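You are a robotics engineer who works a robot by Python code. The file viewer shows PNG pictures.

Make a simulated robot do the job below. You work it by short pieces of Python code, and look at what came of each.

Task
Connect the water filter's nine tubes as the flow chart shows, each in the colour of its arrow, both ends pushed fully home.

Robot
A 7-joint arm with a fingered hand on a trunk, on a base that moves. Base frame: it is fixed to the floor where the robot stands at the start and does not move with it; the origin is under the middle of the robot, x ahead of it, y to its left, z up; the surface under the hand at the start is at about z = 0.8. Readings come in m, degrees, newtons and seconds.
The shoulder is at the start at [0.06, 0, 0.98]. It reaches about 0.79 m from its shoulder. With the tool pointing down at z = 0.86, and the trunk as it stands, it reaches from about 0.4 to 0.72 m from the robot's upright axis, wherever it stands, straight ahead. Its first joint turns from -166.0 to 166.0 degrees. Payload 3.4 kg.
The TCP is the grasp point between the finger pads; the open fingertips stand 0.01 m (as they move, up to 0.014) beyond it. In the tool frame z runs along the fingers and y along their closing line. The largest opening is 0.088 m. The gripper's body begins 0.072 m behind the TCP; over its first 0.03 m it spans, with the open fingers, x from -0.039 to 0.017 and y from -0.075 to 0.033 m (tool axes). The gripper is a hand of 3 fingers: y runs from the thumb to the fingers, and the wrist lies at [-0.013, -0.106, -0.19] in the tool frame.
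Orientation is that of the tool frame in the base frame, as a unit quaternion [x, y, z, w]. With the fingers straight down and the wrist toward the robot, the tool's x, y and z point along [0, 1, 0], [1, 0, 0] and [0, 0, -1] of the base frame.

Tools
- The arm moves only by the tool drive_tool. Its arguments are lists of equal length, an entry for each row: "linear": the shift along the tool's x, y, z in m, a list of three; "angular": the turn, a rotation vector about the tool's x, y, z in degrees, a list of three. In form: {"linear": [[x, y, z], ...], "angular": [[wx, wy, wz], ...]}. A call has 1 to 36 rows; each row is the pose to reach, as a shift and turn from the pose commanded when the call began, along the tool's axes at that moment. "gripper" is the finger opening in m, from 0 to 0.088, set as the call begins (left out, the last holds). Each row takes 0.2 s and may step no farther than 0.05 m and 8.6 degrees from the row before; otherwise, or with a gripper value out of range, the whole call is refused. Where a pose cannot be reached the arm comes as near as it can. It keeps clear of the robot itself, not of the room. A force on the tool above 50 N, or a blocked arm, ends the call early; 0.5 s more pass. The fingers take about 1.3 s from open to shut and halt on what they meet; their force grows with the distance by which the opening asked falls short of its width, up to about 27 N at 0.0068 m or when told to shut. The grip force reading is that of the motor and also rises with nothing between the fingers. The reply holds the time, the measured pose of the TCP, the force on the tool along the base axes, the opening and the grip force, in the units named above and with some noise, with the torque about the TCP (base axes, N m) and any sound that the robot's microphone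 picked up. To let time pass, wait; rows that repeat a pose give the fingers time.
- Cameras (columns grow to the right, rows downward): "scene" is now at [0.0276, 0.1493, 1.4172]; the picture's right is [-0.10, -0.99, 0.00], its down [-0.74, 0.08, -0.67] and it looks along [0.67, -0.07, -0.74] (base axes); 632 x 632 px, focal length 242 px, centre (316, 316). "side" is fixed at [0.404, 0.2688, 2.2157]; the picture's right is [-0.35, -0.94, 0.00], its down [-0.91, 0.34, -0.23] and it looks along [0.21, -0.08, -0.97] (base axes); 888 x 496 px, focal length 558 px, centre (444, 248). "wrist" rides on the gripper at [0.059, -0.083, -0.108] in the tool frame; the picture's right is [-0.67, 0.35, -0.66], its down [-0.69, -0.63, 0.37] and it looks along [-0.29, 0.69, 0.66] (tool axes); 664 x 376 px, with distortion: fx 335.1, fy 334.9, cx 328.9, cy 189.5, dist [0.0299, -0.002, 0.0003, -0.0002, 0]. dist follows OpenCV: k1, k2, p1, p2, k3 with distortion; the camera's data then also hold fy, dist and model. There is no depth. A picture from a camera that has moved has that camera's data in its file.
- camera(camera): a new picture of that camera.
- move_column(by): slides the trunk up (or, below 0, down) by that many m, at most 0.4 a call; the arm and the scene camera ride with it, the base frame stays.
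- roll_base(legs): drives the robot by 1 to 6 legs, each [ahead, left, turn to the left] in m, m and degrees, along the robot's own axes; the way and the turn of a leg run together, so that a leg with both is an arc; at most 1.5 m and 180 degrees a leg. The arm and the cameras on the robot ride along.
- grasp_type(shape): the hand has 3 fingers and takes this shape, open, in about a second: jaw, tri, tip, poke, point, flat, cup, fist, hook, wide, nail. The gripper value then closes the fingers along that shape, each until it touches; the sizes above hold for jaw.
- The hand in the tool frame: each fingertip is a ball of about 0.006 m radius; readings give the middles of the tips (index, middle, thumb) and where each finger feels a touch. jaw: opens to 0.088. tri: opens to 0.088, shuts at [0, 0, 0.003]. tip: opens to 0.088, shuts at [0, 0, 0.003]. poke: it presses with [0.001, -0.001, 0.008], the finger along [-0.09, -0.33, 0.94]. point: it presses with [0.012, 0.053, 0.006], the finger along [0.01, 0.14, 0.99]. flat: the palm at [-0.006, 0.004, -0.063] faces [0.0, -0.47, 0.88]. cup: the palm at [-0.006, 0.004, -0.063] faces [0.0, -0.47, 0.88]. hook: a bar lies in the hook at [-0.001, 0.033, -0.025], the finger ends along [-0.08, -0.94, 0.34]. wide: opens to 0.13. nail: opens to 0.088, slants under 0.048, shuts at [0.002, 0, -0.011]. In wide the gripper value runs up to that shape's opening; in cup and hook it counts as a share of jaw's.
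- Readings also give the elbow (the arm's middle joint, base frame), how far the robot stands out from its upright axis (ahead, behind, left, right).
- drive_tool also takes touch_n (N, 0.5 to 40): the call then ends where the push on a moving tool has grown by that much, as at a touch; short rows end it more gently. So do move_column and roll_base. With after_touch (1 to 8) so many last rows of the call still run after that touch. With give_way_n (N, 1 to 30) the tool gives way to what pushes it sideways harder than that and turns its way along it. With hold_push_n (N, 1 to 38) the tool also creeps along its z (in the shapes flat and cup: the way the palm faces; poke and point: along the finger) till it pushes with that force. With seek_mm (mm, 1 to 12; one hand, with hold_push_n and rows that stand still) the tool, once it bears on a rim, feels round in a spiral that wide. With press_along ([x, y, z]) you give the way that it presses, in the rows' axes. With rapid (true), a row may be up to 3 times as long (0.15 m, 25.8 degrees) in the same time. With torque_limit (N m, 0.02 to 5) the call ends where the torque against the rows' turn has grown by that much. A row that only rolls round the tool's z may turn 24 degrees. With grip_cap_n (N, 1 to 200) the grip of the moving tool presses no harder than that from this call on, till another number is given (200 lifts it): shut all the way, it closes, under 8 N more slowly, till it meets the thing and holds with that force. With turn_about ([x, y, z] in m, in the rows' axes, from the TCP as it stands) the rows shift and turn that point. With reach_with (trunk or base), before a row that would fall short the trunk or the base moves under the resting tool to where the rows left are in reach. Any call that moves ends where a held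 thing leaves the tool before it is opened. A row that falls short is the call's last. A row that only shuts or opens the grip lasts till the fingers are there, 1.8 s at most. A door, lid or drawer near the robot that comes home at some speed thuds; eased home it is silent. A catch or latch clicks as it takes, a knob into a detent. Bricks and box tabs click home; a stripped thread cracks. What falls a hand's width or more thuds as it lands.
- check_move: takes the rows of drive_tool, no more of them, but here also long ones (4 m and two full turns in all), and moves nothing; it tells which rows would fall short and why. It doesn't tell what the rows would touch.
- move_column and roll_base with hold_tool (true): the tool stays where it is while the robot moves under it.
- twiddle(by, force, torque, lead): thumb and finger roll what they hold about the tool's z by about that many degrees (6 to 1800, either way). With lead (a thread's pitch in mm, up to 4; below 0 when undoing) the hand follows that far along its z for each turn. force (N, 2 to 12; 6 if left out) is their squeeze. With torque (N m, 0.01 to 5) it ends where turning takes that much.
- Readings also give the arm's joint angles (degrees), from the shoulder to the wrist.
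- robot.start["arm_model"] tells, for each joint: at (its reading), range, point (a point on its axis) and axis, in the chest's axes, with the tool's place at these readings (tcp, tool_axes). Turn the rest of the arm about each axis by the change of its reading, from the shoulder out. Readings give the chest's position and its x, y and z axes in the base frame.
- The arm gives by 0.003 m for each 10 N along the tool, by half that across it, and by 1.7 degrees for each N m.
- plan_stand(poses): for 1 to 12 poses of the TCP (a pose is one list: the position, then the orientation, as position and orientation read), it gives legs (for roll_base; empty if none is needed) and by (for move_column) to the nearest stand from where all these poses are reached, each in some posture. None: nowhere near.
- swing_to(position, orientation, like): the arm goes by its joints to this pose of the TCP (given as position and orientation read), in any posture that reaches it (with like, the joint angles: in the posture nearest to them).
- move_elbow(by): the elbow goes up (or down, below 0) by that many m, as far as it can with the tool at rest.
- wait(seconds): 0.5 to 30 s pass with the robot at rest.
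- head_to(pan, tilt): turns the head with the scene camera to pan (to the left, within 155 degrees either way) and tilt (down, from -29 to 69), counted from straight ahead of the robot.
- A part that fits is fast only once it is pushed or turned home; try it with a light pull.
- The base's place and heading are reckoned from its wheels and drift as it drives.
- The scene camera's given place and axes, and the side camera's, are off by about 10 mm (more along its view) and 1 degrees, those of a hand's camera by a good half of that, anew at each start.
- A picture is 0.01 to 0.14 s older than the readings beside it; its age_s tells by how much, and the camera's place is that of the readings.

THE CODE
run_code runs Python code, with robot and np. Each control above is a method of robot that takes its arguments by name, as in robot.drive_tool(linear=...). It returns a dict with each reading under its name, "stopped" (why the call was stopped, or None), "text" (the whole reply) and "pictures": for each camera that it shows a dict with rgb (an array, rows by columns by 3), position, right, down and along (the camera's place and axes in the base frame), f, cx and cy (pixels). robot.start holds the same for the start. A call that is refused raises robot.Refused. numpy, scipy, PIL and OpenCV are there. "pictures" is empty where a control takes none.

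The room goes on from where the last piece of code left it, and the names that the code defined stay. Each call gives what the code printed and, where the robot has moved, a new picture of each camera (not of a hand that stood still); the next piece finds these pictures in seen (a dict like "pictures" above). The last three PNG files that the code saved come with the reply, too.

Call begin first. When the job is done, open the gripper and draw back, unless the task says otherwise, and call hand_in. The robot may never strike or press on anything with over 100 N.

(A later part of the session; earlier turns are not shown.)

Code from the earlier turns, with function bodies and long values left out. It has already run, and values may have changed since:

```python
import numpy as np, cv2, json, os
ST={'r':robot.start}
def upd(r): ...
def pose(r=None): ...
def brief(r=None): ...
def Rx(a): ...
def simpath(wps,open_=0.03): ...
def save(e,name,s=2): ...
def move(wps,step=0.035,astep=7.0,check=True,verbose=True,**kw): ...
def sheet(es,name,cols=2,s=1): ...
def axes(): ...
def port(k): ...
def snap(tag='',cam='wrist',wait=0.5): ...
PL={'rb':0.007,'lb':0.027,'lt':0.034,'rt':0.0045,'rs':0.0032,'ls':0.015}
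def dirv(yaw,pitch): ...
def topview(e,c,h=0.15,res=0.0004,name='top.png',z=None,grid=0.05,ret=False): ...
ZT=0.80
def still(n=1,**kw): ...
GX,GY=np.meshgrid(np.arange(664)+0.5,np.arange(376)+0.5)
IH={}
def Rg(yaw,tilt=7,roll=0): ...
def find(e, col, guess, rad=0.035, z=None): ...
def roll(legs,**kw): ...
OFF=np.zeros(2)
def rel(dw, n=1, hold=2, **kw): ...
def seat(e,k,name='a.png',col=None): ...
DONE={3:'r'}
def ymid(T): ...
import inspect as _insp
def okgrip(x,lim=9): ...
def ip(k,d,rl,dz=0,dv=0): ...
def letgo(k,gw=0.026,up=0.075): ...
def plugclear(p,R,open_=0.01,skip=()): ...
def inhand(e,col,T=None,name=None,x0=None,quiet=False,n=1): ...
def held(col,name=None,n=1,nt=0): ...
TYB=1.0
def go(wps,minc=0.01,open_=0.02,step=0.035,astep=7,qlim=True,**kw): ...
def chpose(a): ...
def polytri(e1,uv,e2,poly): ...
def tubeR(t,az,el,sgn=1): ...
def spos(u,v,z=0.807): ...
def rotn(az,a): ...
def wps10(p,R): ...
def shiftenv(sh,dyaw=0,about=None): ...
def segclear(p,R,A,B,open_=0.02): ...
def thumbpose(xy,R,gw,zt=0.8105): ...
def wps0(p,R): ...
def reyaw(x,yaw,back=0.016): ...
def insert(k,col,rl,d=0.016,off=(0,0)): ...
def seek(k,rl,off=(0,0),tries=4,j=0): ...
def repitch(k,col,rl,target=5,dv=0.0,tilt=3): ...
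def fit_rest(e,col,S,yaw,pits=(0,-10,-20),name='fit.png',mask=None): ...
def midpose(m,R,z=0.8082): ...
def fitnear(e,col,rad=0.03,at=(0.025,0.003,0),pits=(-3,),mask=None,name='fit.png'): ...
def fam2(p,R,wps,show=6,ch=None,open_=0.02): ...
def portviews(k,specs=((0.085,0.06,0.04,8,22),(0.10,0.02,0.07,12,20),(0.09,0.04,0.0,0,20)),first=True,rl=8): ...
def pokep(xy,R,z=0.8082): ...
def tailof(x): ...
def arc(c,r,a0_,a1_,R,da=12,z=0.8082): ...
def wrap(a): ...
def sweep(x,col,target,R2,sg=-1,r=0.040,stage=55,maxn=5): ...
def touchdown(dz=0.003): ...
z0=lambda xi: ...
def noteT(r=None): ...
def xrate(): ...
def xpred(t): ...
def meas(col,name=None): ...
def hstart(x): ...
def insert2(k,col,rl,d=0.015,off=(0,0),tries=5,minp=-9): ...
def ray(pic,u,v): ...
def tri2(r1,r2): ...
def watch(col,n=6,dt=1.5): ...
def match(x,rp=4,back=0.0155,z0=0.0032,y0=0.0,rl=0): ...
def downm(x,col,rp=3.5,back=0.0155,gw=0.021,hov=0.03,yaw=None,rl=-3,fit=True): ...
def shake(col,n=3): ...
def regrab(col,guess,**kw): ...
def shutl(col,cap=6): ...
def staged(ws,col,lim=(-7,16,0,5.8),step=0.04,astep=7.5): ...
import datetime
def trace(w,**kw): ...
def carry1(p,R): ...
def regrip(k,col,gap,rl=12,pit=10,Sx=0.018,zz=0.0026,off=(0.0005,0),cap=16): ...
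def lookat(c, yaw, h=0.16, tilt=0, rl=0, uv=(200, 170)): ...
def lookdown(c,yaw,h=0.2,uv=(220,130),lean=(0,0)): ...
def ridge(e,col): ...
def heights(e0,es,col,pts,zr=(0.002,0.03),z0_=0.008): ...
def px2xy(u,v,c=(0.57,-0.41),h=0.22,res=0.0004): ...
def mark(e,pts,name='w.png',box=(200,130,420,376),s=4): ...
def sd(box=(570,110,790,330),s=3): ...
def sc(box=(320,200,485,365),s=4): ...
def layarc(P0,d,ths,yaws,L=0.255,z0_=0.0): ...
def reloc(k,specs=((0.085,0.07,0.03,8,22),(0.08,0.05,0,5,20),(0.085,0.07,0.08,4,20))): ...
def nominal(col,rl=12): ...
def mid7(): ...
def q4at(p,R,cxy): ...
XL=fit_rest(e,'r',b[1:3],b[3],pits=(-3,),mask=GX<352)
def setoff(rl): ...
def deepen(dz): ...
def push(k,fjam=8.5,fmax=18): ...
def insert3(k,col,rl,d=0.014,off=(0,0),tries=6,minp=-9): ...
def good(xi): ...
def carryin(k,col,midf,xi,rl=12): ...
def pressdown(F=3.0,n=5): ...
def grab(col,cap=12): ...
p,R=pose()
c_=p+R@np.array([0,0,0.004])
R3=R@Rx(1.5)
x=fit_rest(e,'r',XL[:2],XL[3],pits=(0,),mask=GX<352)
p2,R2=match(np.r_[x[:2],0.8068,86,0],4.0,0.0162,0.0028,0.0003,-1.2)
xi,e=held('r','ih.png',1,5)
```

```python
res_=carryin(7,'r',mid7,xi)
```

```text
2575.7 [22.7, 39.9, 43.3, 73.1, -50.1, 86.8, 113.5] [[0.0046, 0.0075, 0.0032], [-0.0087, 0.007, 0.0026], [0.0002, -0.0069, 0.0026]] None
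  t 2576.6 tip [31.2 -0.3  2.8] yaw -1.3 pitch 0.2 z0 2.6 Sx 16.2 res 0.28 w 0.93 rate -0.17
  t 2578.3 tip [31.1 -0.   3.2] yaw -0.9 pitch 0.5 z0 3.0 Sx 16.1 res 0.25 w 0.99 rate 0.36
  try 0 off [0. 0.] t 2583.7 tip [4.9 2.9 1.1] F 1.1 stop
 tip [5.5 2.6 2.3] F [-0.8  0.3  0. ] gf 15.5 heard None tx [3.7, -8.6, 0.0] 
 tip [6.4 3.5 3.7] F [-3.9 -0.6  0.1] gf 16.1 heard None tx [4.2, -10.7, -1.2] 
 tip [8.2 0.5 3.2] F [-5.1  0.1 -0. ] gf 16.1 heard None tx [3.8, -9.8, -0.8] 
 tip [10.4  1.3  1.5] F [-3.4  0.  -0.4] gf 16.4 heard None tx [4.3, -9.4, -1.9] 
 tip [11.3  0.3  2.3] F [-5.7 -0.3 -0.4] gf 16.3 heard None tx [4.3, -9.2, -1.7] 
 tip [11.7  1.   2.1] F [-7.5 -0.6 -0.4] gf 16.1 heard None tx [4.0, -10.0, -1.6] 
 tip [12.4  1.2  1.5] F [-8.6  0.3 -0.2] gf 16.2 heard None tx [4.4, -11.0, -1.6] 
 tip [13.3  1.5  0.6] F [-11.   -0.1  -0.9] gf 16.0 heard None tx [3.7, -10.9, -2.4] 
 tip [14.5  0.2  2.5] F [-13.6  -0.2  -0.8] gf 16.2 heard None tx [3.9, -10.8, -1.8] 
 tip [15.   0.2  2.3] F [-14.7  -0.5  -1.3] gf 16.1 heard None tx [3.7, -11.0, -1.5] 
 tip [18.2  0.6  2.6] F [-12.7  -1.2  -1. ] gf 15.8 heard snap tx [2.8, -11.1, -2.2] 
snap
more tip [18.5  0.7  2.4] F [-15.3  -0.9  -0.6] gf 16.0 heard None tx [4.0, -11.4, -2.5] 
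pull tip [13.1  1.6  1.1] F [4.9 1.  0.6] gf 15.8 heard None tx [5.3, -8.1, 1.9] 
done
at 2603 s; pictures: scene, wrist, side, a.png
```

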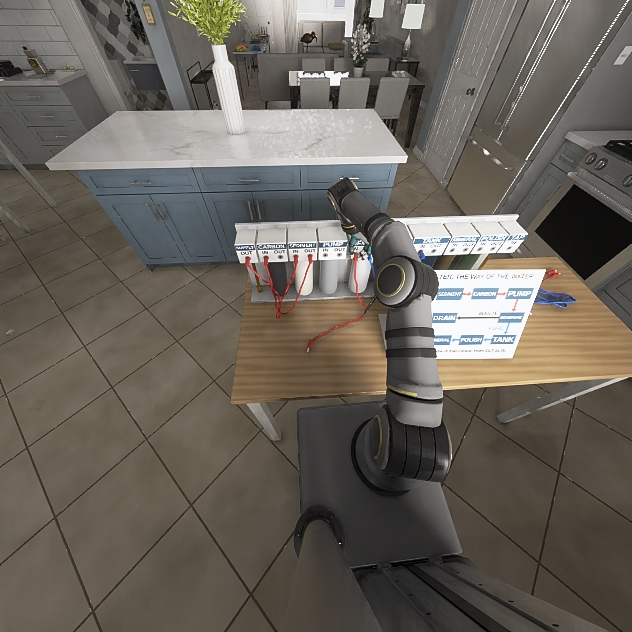

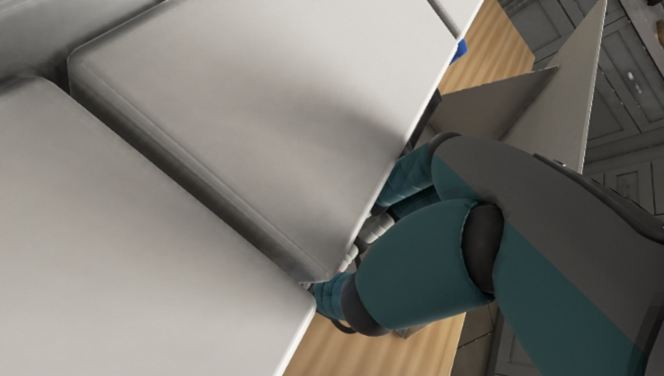

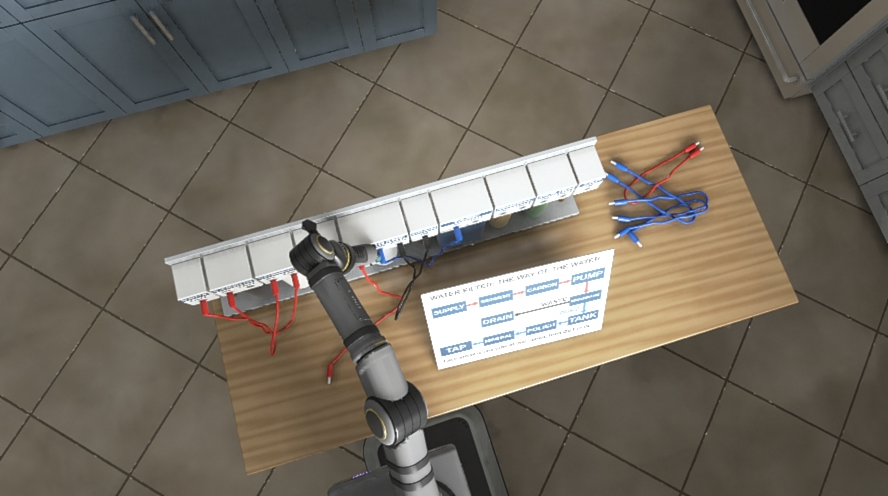

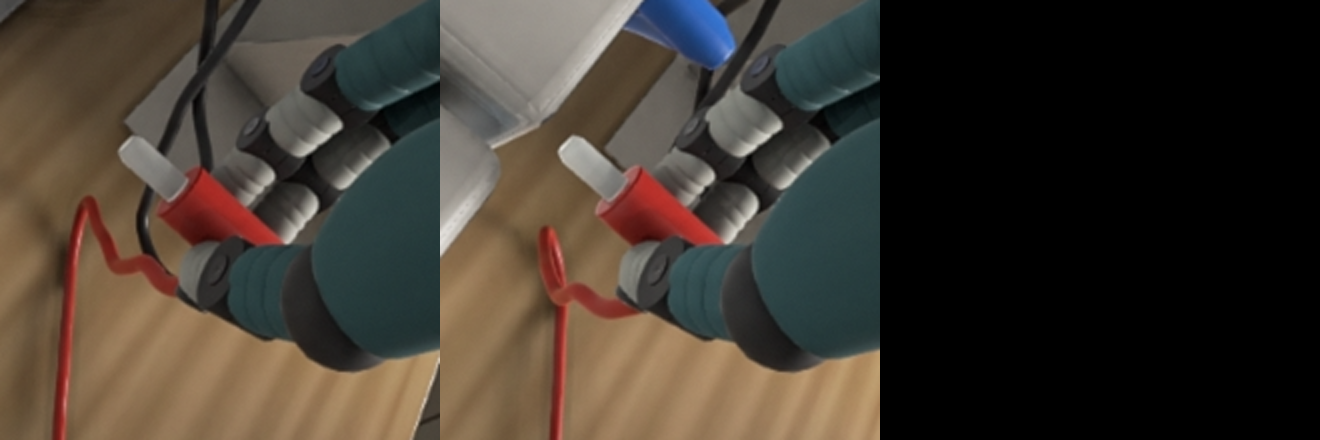

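```python
def setoff(rl): OFF[:]=[0.0005,0.0019]
letgo(7,gw=0.022,up=0.05)
N,V,Z=axes();p,R=pose();go([(p-N*0.06+V*0.01,Rg(2,16,10))],qlim=False)
e=snap();seat(e,7)
m=mid7();go([((0.58,0.42,1.04),Rg(20,6,4)),m[1],((0.52,0.48,0.875),Rg(80,4,0))],qlim=False)
e=snap();save(e,'w.png',1.5);b=find(e,'r',(0.49,0.52),rad=0.035);print(b);x=fit_rest(e,'r',b[1:3],b[3],pits=(-3,-12),mask=GX<352);print(tailof(x))
```

```text
(1.8020299673080444, np.float64(0.5125), np.float64(0.5125), 156)
  [  0.5119   0.5129   0.8076 157.7826  -0.1612] -> [  0.5118   0.5128   0.8073 157.5122   1.0581] res 0.19 w 0.82 c 17.9 low -0.0
  [  0.5119   0.5129   0.8075 157.8015  -0.4579] -> [  0.5118   0.5128   0.8073 157.5177   1.1047] res 0.19 w 0.82 c 17.9 low -0.0
in hand S [ 25.7 -13.7  69.5] yaw -77.2 pitch -0.2
[0.5432 0.4998 0.8067]
at 2612 s; pictures: scene, wrist, side, a.png, w.png, fit.png
```

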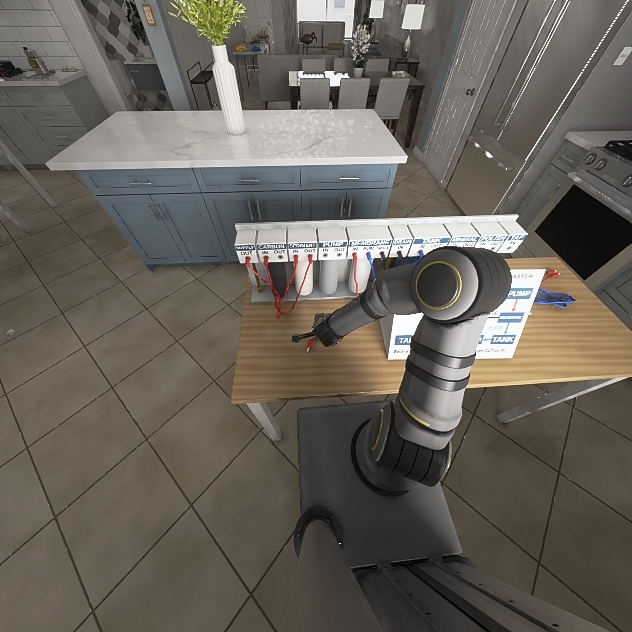

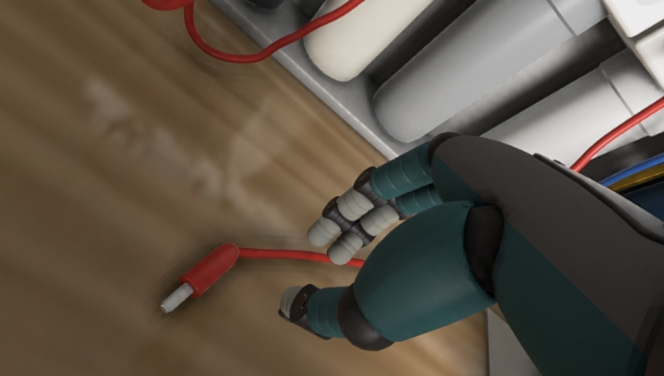

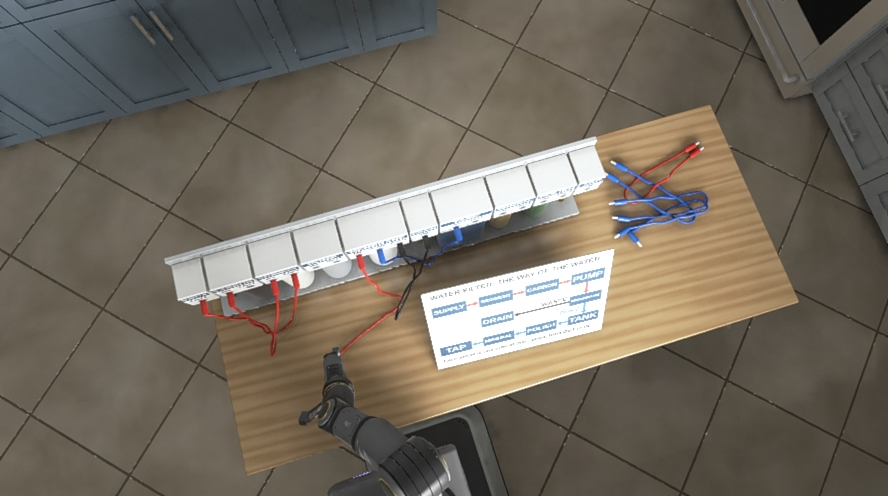

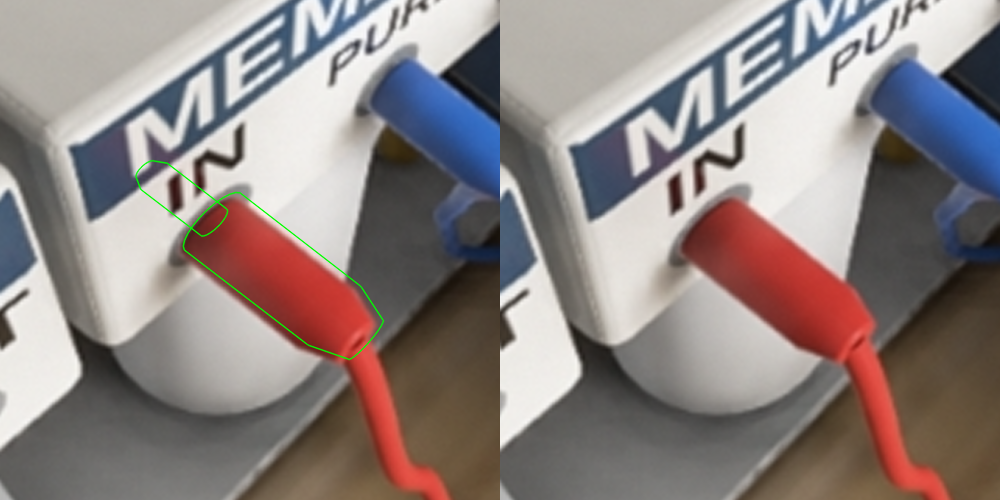

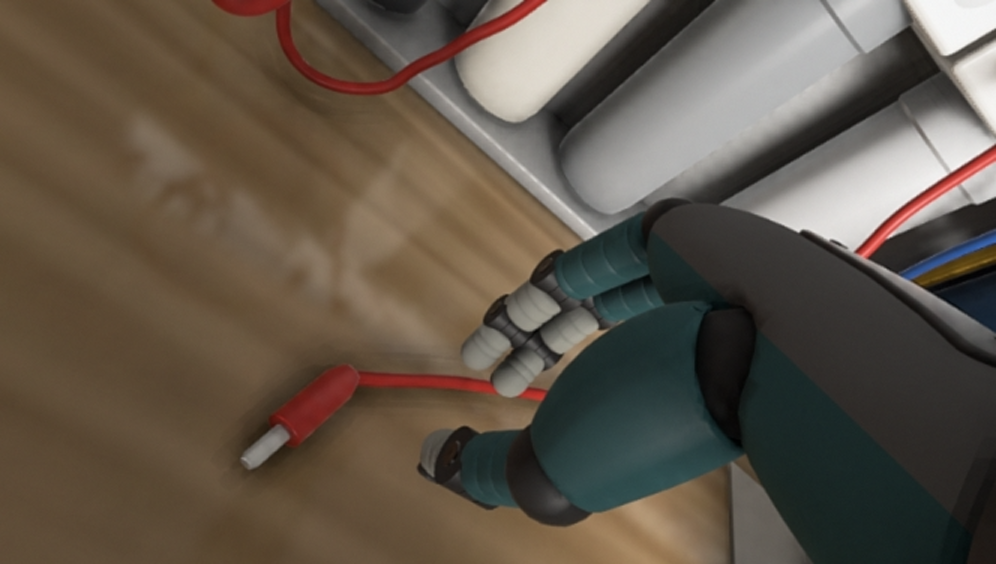

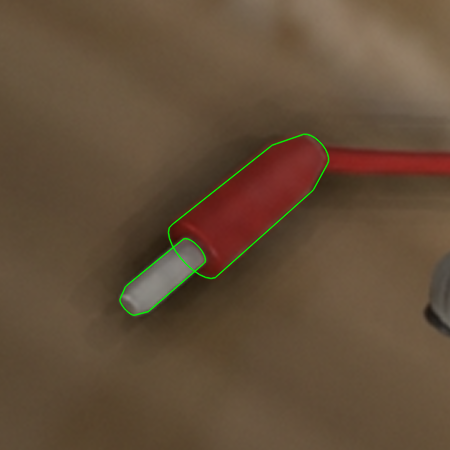

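```python
upd(robot.grasp_type(shape='poke'))
def sweep1(x,target,R2,sg=-1,r=0.040,first=True):
    tl=tailof(x);s_=tl[:2]+(r+0.002)*dirv(x[3]-sg*24,0)[:2];p,R=pose();d=(sg*(target-x[3]))%360
    w=arc(tl,r,x[3]-sg*14,x[3]+sg*(d-13),R2)
    s=simpath([(np.r_[p[:2],max(p[2],0.832)],R),pokep(s_,R2,0.83),pokep(s_,R2)]+w,0.01);assert s[1]<0.002 and min(s[0].values())>0.002,s
    move([(np.r_[p[:2],max(p[2],0.832)],R),pokep(s_,R2,0.83)],verbose=False);move([pokep(s_,R2,0.8165)],verbose=False);move([pokep(s_,R2)],step=0.004,verbose=False,touch_n=3)
    move(w,step=0.008,verbose=False);e1=snap()
    p,R=pose();a=x[3]+sg*(d-13);away=-sg*dirv(a+90,0)
    move([(p+away*0.003+[0,0,0.004],R),(p+away*0.005+[0,0,0.03],R)],step=0.015,verbose=False);return e1
def viewplug(col,guess,yaw,rad=0.025,back=0.035,h=0.058,pits=(-3,)):
    R=Rg(yaw,5,0);p=np.r_[guess[:2],ZT+h]-R[:,0]*back*[1,1,0]
    move([(p,R)],verbose=False);e=snap();b=find(e,col,guess[:2],rad=rad);print(np.round(b,4));x=fit_rest(e,col,b[1:3],b[3],pits=pits,mask=GX<352);return x,e
e1=sweep1(x,62,Rg(78,8,0))
tl=tailof(x);x,e=viewplug('r',tl+0.034*dirv(62,0),66);sheet([e1,e],'w.png',2);print(tailof(x))
```

```text
t 2617.5 p [0.503  0.4961 0.809 ] x [0.203 0.97  0.137] z [ 0.024  0.135 -0.991] F [0.8, -1.0, 0.0] w 0.0002 gf 0.1 q [21.7, 46.5, 42.8, 137.5, -138.4, 46.6, 149.9] stop stopped in row 3: the force on the tool changed by as much as was asked; the commanded pose now lies on the row's line, as far along as the tool got
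[  1.8197   0.5697   0.5328 120.    ]
  [  0.5692   0.5336   0.8073 119.0552   4.2968] -> [  0.5696   0.5335   0.8067 118.5541  -0.9847] res 0.11 w 0.83 c 11.5 low -0.1
in hand S [37.5  6.2 53.7] yaw -52.6 pitch 4.3
[0.5858 0.5037 0.8073]
at 2624 s; pictures: scene, wrist, side, fit.png, w.png
```

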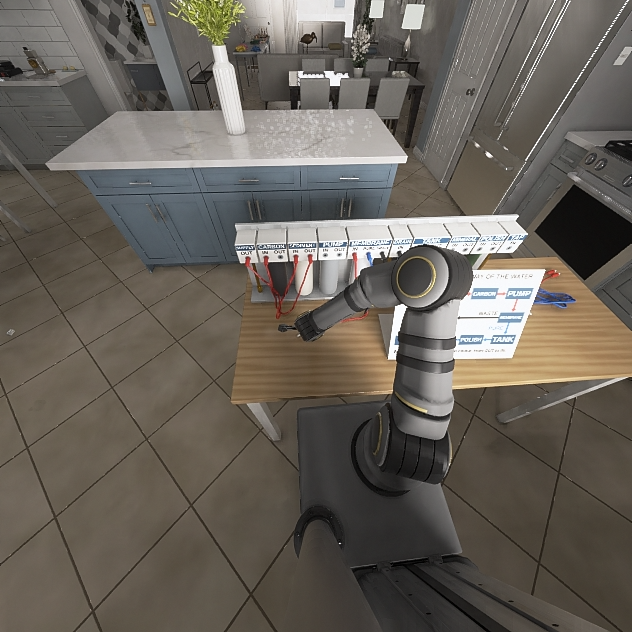

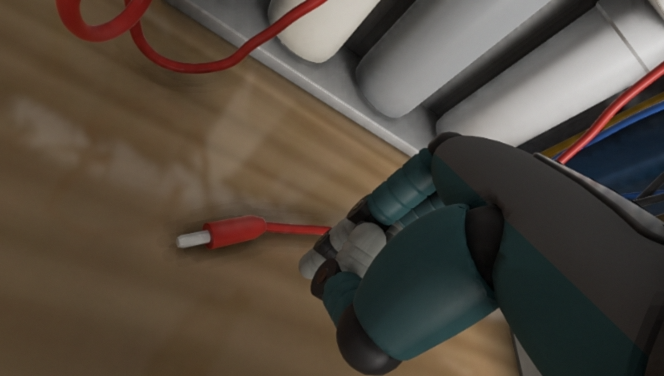

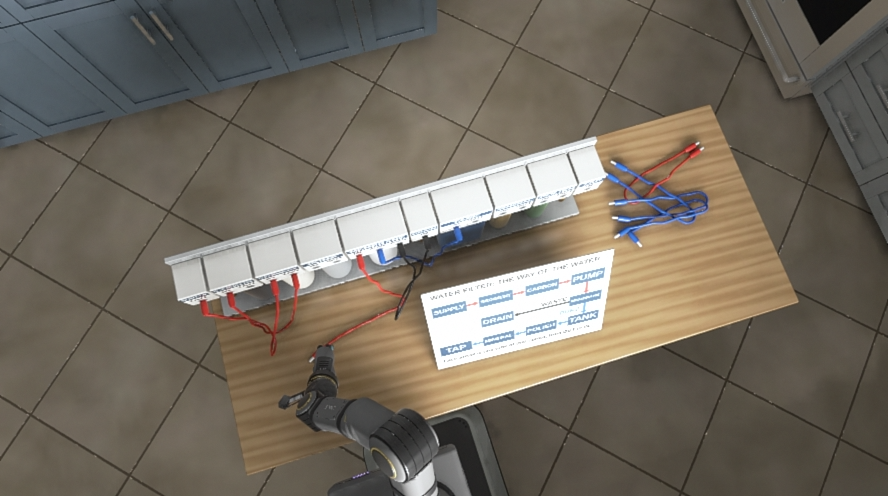

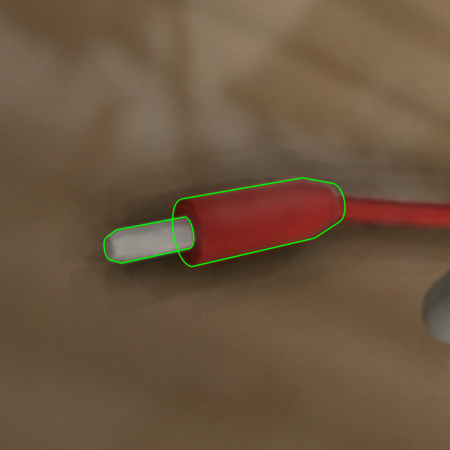

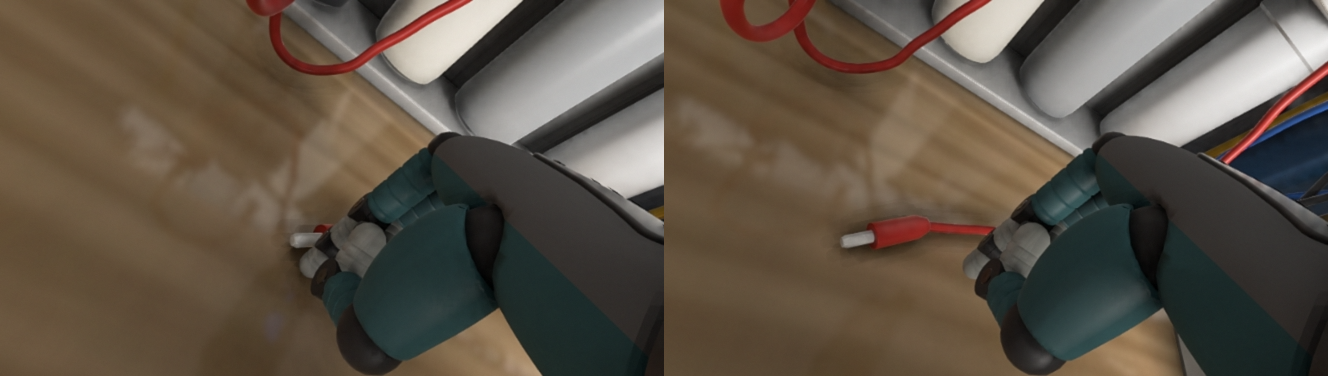

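```python
XA=x.copy();p,R=pose();move([(p+[0,0,0.03],R)],verbose=False);upd(robot.grasp_type(shape='jaw'));still(3,gripper=0.021,grip_cap_n=12)
def mid6(): return [((0.558,0.505,0.85),Rg(88,4,0)),((0.555,0.47,0.95),Rg(52,4,0)),((0.60,0.425,1.035),Rg(18,4,6)),ip(6,0.045,12,0.008,0.004)]
nominal('r');m=mid6();print(plugclear(*ip(6,-0.015,12)))
trace([m[1],m[2],m[3],m[2],m[1],m[0],((0.583,0.505,0.85),Rg(116,4,0))],gripper=0.021)
e=snap();XA=fit_rest(e,'r',XA[:2],XA[3],pits=(-3,),mask=GX<352,name=None)
x=downm(XA,'r',rp=4.5,rl=-1.2,gw=0.020,back=0.0165)
```

```text
{7: 0.0156}
[0.555 0.47  0.95 ] [24.1, 22.3, 54.9, 124.9, -77.0, 49.5, 120.9] [-0.574, 0.016] t 2629.1
[0.6   0.425 1.035] [24.4, 26.9, 53.3, 97.6, -55.3, 75.2, 117.0] [-0.574, 0.016] t 2630.7
[0.647 0.391 1.034] [18.6, 39.3, 45.7, 76.4, -51.7, 85.2, 125.6] [-0.574, 0.016] t 2631.9
[0.6   0.425 1.035] [24.1, 26.4, 52.7, 97.8, -54.7, 74.8, 116.8] [-0.574, 0.016] t 2633.2
[0.555 0.47  0.95 ] [24.5, 21.2, 55.0, 125.0, -76.0, 48.6, 120.0] [-0.574, 0.016] t 2634.9
[0.558 0.505 0.85 ] [22.4, 40.2, 44.9, 127.9, -125.2, 33.6, 126.4] [-0.574, 0.016] t 2636.9
[0.583 0.505 0.85 ] [26.1, 42.5, 40.4, 118.9, -137.8, 8.6, 107.9] [-0.574, 0.016] t 2638.4
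  [  0.5697   0.5329   0.8072 120.6071   5.1605] -> [  0.57     0.5329   0.8067 117.7303  -1.1493] res 0.17 w 0.88 c 13.9 low -0.1
in hand S [28.5  0.6 45.6] yaw -1.7 pitch 5.0
down z 0.8111 q [31.3, 56.1, 46.0, 117.6, -144.7, 16.7, 103.9] touch [None, [-0.0137, 0.0128, 0.0088], None]
  [  0.5702   0.5335   0.8084 124.1921   7.6284] -> [  0.5713   0.5335   0.807  118.9994   0.2036] res 0.37 w 0.84 c 27.2 low 0.1
in hand S [18.1  1.3  5.7] yaw -1.5 pitch 4.4
at 2643 s; pictures: scene, wrist, side, fit.png
```

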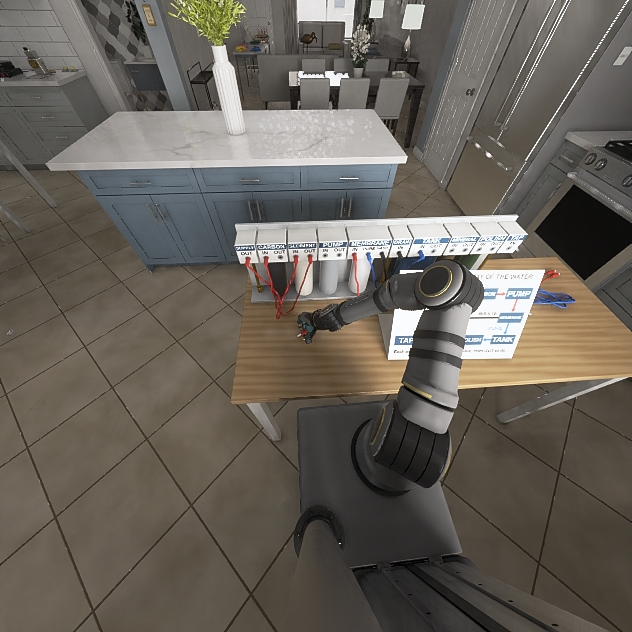

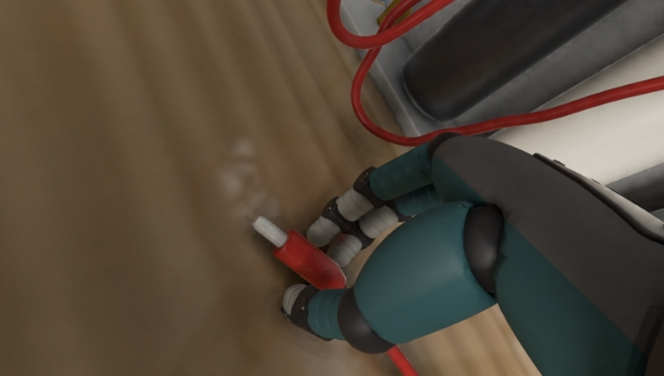

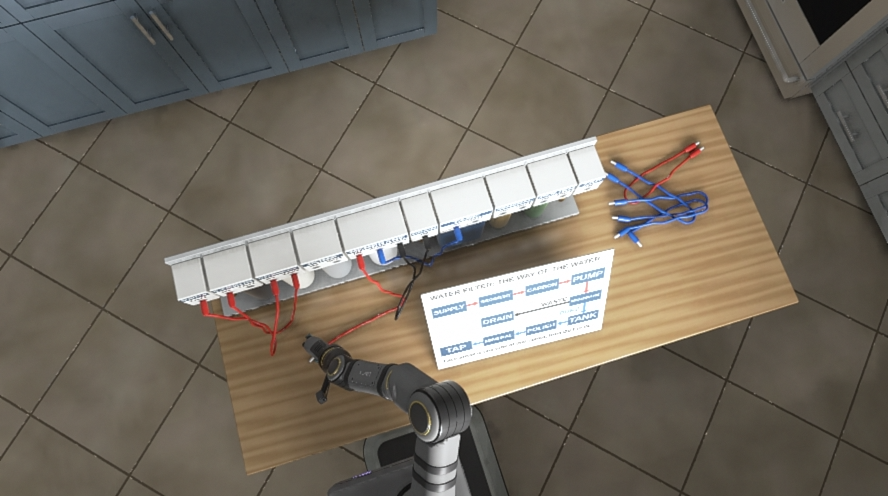

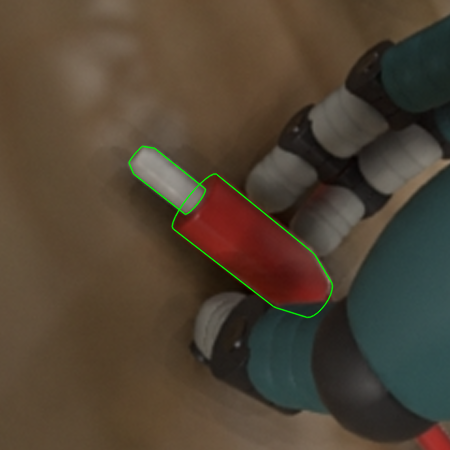

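```python
def centre(x,Sx=0.0168,y=0.0002):
    p,R=pose();S=R.T@(x[:3]-p);d=R@np.array([S[0]-Sx,S[1]-y,0]);d[2]=0
    if np.linalg.norm(d)>0.0009: rel([0,0,0.001],1,0);rel(d,1,0);touchdown(0.003)
def good(xi): return okgrip(xi) and 1.5<z0(xi)<4.0 and 0.0135<xi[0]<0.0200 and -1.5<xi[4]<9
centre(x);pressdown(3.0);xi=grab('r')
if good(xi): res_=carryin(6,'r',mid6,xi)
```

```text
z 0.8102 touch
pressed 3.4 z 0.8113 [None, None, [-0.0005, -0.018, 0.0096]]
press [0.47, 0.85, 3.28] [[0.0061, 0.0062, 0.0029], [-0.0106, 0.0072, 0.0046], [0.0012, -0.0081, 0.0027]]
  ih tip [33.  -2.1  5.1] yaw -2.8 pitch 3.1 z0 3.4 Sx 18.1 ty -5.4 y0 -0.4 zt 2.5 res 0.24 w 0.84
z0 3.37
2656.7 [22.4, 45.0, 55.6, 73.7, -57.9, 92.5, 127.6] [[0.0053, 0.0054, 0.0036], [-0.0084, 0.0074, 0.0028], [-0.0004, -0.0067, 0.0017]] None
  t 2657.6 tip [33.1 -3.8  1.6] yaw -5.3 pitch -1.7 z0 2.6 Sx 18.1 res 0.21 w 0.88 rate -1.23
  t 2659.3 tip [33.  -3.4  2.2] yaw -4.9 pitch -1.0 z0 2.8 Sx 18.0 res 0.21 w 0.91 rate 0.43
  try 0 off [0. 0.] t 2663.2 tip [0.6 0.2 4.3] F 2.3 stop
  t 2665.5 tip [33.4 -3.   1.6] yaw -3.5 pitch -1.5 z0 2.4 Sx 18.4 res 0.31 w 0.97 rate -0.06
  try 1 off [1.  1.5] t 2668.9 tip [1.  1.1 3.6] F 1.8 stop
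  t 2671.8 tip [33.1 -3.5  1.1] yaw -4.7 pitch -2.1 z0 2.3 Sx 18.1 res 0.27 w 0.97 rate -0.17
  try 2 off [-1.  -1.5] t 2675.7 tip [ 4.3 -0.1  0.1] F 0.8 stop
 tip [ 4.3  0.3 -0.4] F [-2.7  0.6 -0.1] gf 16.1 heard None tx [3.9, -7.4, 0.6] 
 tip [ 7.7 -1.2  1. ] F [-3.9  0.8 -0.1] gf 15.7 heard None tx [3.8, -9.0, 0.3] 
 tip [9.5 0.2 0.6] F [-3.3  0.7  0. ] gf 16.3 heard None tx [3.3, -7.9, 0.2] 
 tip [10.9  0.7  0.4] F [-5.   0.3 -0.2] gf 16.6 heard None tx [5.1, -8.3, 0.1] 
 tip [11.6  1.4  1.3] F [-7.4 -0.7 -0.1] gf 16.2 heard None tx [3.9, -8.6, -1.1] 
 tip [13.9  0.9  0.6] F [-9.9 -0.3  0.3] gf 16.4 heard None tx [3.2, -10.6, -1.2] 
 tip [14.   1.1  0.5] F [-10.5  -0.    0.3] gf 15.9 heard None tx [3.4, -10.2, -0.8] 
 tip [14.3  0.6  0.1] F [-9.9 -0.4  0.3] gf 16.0 heard None tx [2.0, -9.9, -0.4] 
 tip [13.6  0.9  0.4] F [-11.2  -0.3   0.3] gf 15.8 heard None tx [3.3, -10.1, 0.0] 
 tip [13.5  0.8  0.1] F [-10.8   0.3   1. ] gf 15.8 heard None tx [2.8, -9.8, -0.3] 
 tip [13.8  0.7 -0.1] F [-11.8   1.    1.2] gf 16.1 heard None tx [2.9, -9.4, -1.4] 
 tip [14.5  1.   0.7] F [-11.5   0.4   0.9] gf 16.2 heard None tx [2.5, -9.9, -1.3] 
 tip [14.5  0.9  0.9] F [-9.5  1.2  0.3] gf 15.9 heard None tx [3.4, -10.3, -0.1] 
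 tip [15.1  2.3  1. ] F [-9.   0.3 -0.3] gf 16.2 heard snap tx [3.1, -9.2, -0.3] 
snap
more tip [14.9  2.2  0.9] F [-6.6  0.8 -0.4] gf 15.7 heard None tx [3.5, -9.7, 0.3] 
pull tip [14.2 -0.3  1.1] F [3.3 2.6 0.9] gf 15.8 heard None tx [4.7, -9.6, 0.5] 
done
at 2691 s; pictures: scene, wrist, side, ih.png, a.png
```

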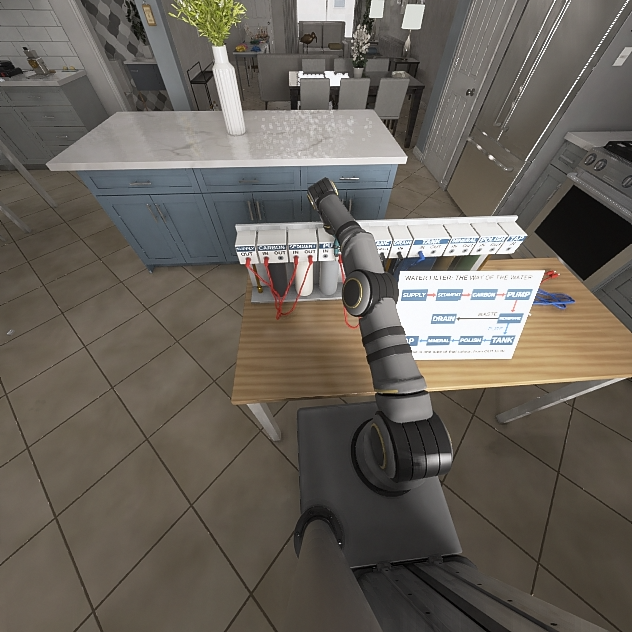

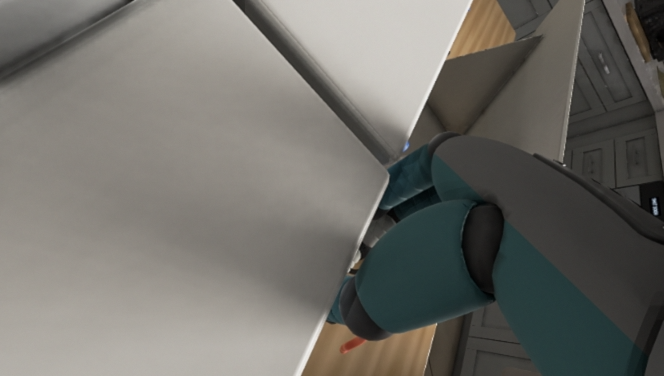

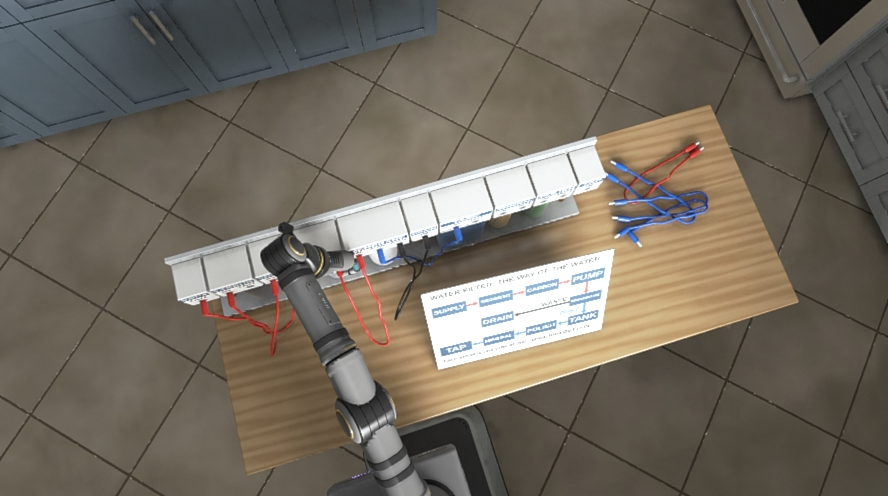

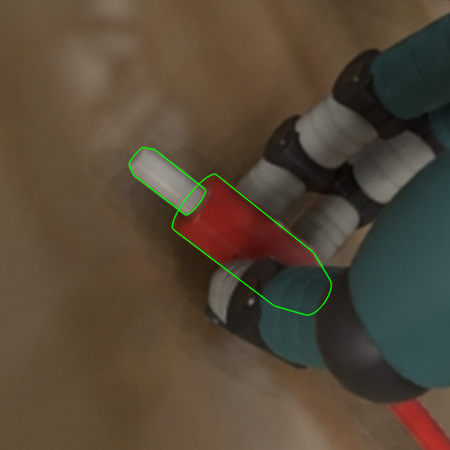

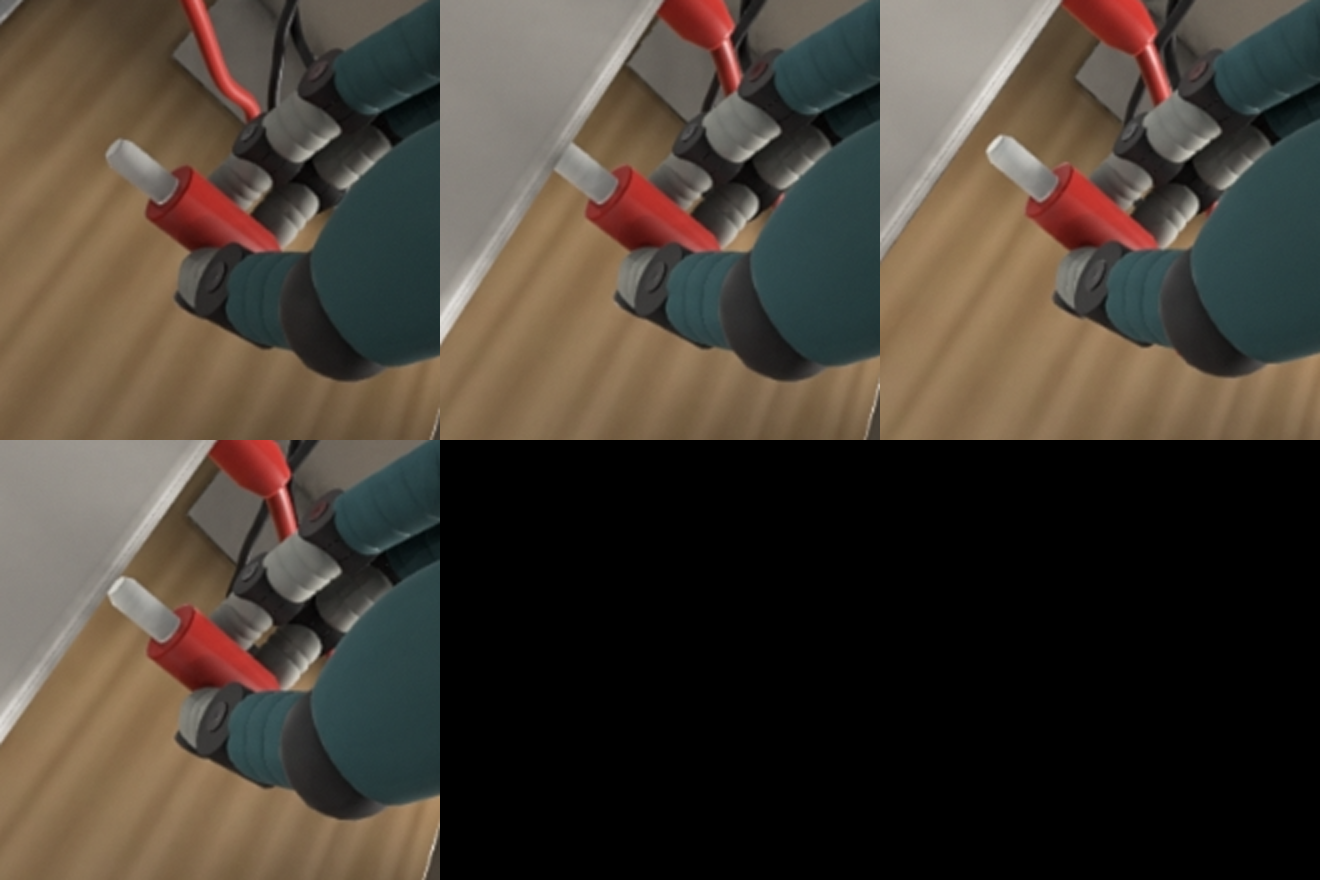

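```python
brief()
def setoff(rl): OFF[:]=[0.0005,0.0014]
letgo(6,gw=0.022,up=0.05)
N,V,Z=axes();p,R=pose();go([(p-N*0.035+V*0.005,Rg(0,12,10))],qlim=False)
e=snap();a=seat(e,6,None);b=seat(e,7,None)
go([(port(6)-N*0.085+Z*0.05+V*0.03,Rg(2,20,10))],qlim=False);e=snap();c=seat(e,6,None);d=seat(e,7,None);sheet([a,b,c,d],'a.png',2);save(e,'w.png',1.5)
```

```text
t 2691.2 p [0.706  0.3828 1.0242] x [ 0.99  -0.129 -0.05 ] z [-0.022  0.207 -0.978] F [1.4, 1.2, 0.8] w 0.0072 gf 16.0 q [-2.7, 64.0, 25.0, 26.4, -45.8, 101.9, 105.3] stop None
at 2700 s; pictures: scene, wrist, side, a.png, w.png
```

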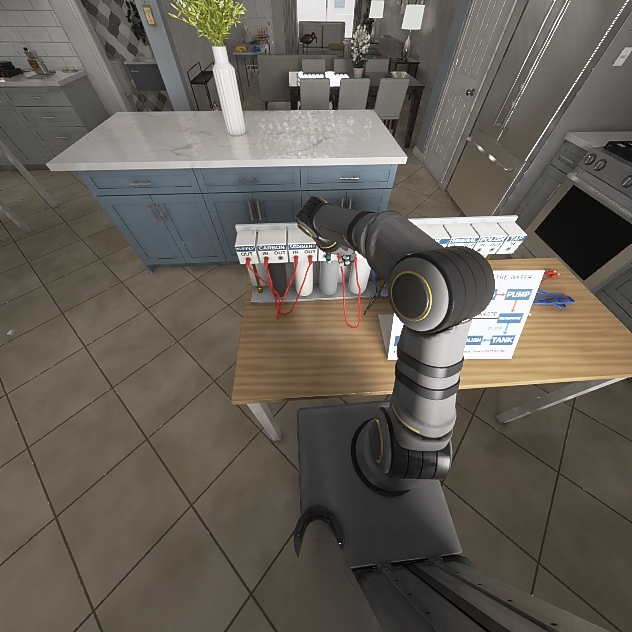

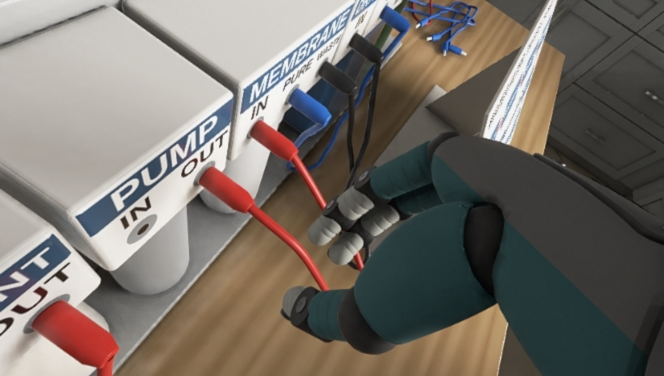

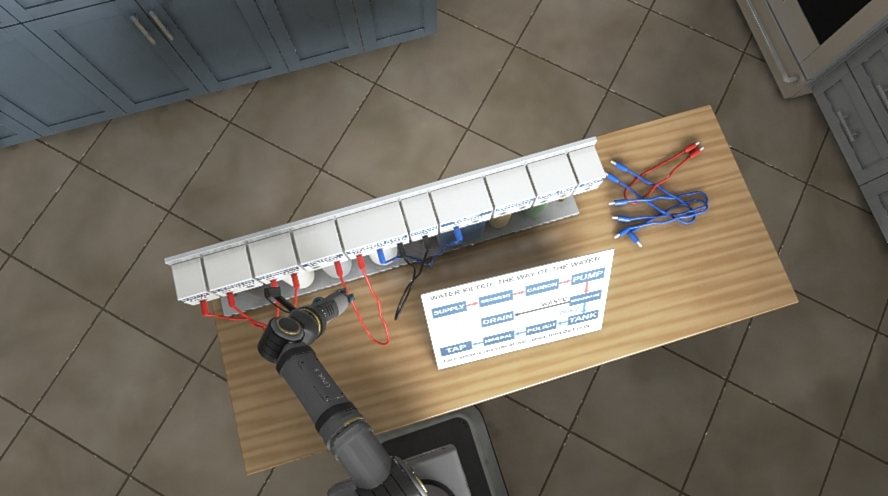

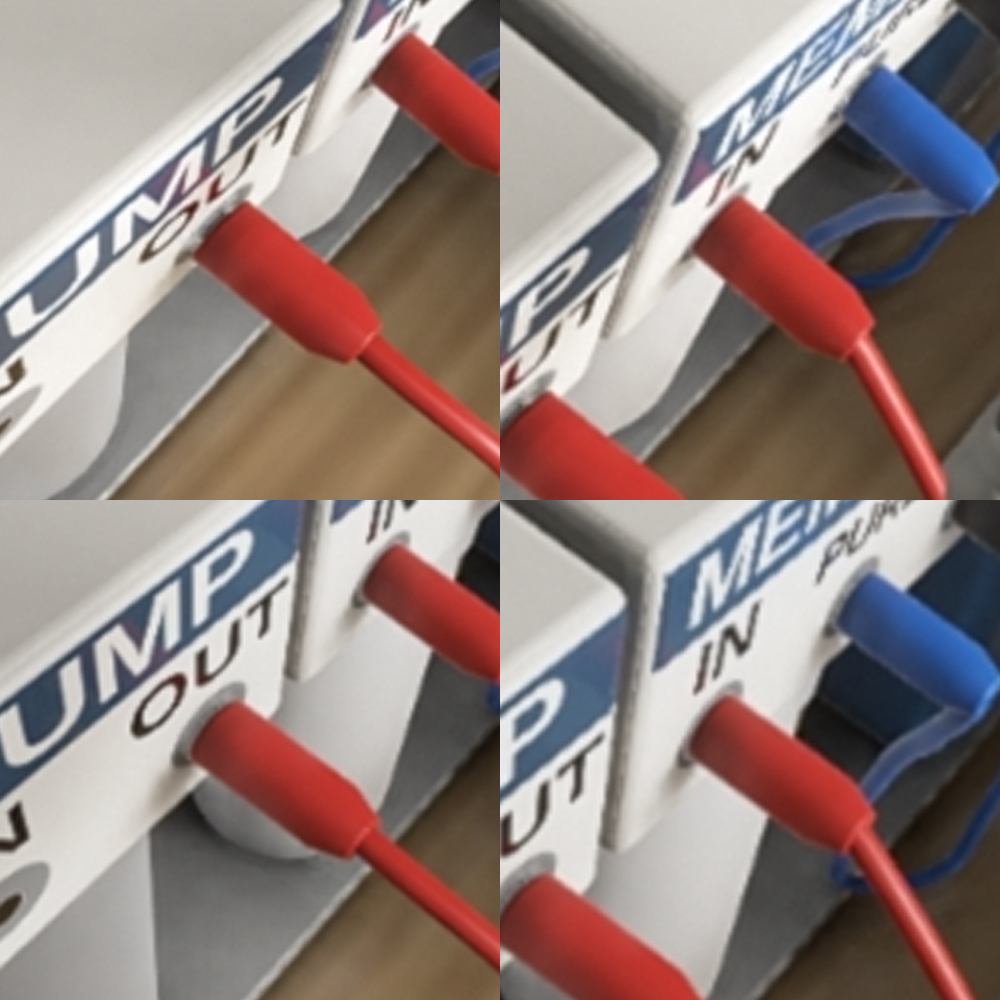

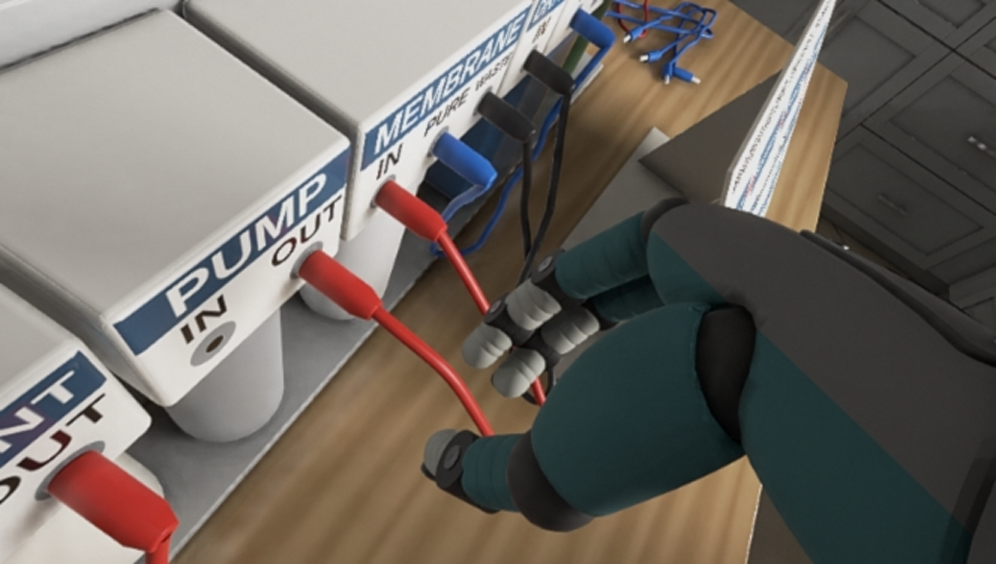

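```python
print(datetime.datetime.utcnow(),DONE)
go([((0.60,0.40,1.13),Rg(10,10,4)),((0.50,0.34,1.21),Rg(20,0,0))],qlim=False,gripper=0.025);print(ST['r']['elbow'])
roll([[-0.022,0,0],[-0.012,-0.63,0]]);reloc(16,specs=((0.085,0.07,0.03,8,22),(0.08,0.06,-0.02,5,20),(0.085,0.07,0.08,4,20)))
go([((0.58,-0.20,1.13),Rg(10,10,0)),((0.55,-0.36,1.10),Rg(40,0,0))],qlim=False)
hv=[]
p,R=lookdown((0.66,-0.43),40,0.33,uv=(230,190));print(p,simpath([(p,R)]));move([(p,R)]);hv.append(snap(wait=0.8))
topview(hv[0],(0.65,-0.43),h=0.2,res=0.0004,name='top.png',z=ZT+0.008)
```

```text
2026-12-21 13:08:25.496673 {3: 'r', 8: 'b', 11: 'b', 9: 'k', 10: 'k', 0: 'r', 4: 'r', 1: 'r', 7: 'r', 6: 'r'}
[0.1419, 0.4007, 1.3676]
roll stop: None None
chest [ 0.0368 -0.2467  1.1052] hdg -2.77
ports seen [14, 15, 16, 17]
shift mm/deg [ 1.52  7.91 -0.2   0.  ] sd [0.18 0.1  0.33 0.02] rms px 0.10
ports seen [14, 15, 16, 17]
shift mm/deg [-0.5  -1.51  0.43 -0.  ] sd [0.16 0.11 0.34 0.02] rms px 0.09
[14, 15, 16, 17]
[15, 16, 17]
[13, 14, 15, 16, 17]
reloc 3 views shift [ 0.27  1.02 -0.18 -0.03] sd [0.38 0.48 0.35 0.06] px 0.12 last dv [-0.1 -0.4 -0. ]
[0.0013 0.0074 0.    ] [ 0.6953 -0.1312  1.0214] -3.3706247591276717
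[ 0.622  -0.462   0.9953] ({'table': 0.1781, 'unit': 0.1584, 'chart': 0.1531}, 0.0068, array([ 28.,  69.,  27.,  21., -22.,  88.,  30.]), 19.1)
CHECK would fall short: row 6 (row 6: the arm is stretched; short by 0.005 m and 1.0 degrees; no clear posture reaches the last pose from here; it does with the base 0.1 m ahead and 0.0 to the left; it does with the tool turned by [-2.0, -13.0, -7.0] degrees about the base axes; with reach_with the robot looks for a place from which the rows are in reach)
fingertips at the last pose, as now bent (base frame): [[0.635, -0.468, 0.979], [0.625, -0.477, 0.979], [0.612, -0.45, 1.002]]
Traceback (most recent call last):
  File "code432", line 6, in <module>
    p,R=lookdown((0.66,-0.43),40,0.33,uv=(230,190));print(p,simpath([(p,R)]));move([(p,R)]);hv.append(snap(wait=0.8))
                                                                              ~~~~^^^^^^^^^
  File "code9", line 19, in move
    print('CHECK',c);raise RuntimeError('unreachable')
                     ^^^^^^^^^^^^^^^^^^^^^^^^^^^^^^^^^
RuntimeError: unreachable
at 2719 s; pictures: scene, wrist, side, a.png
```

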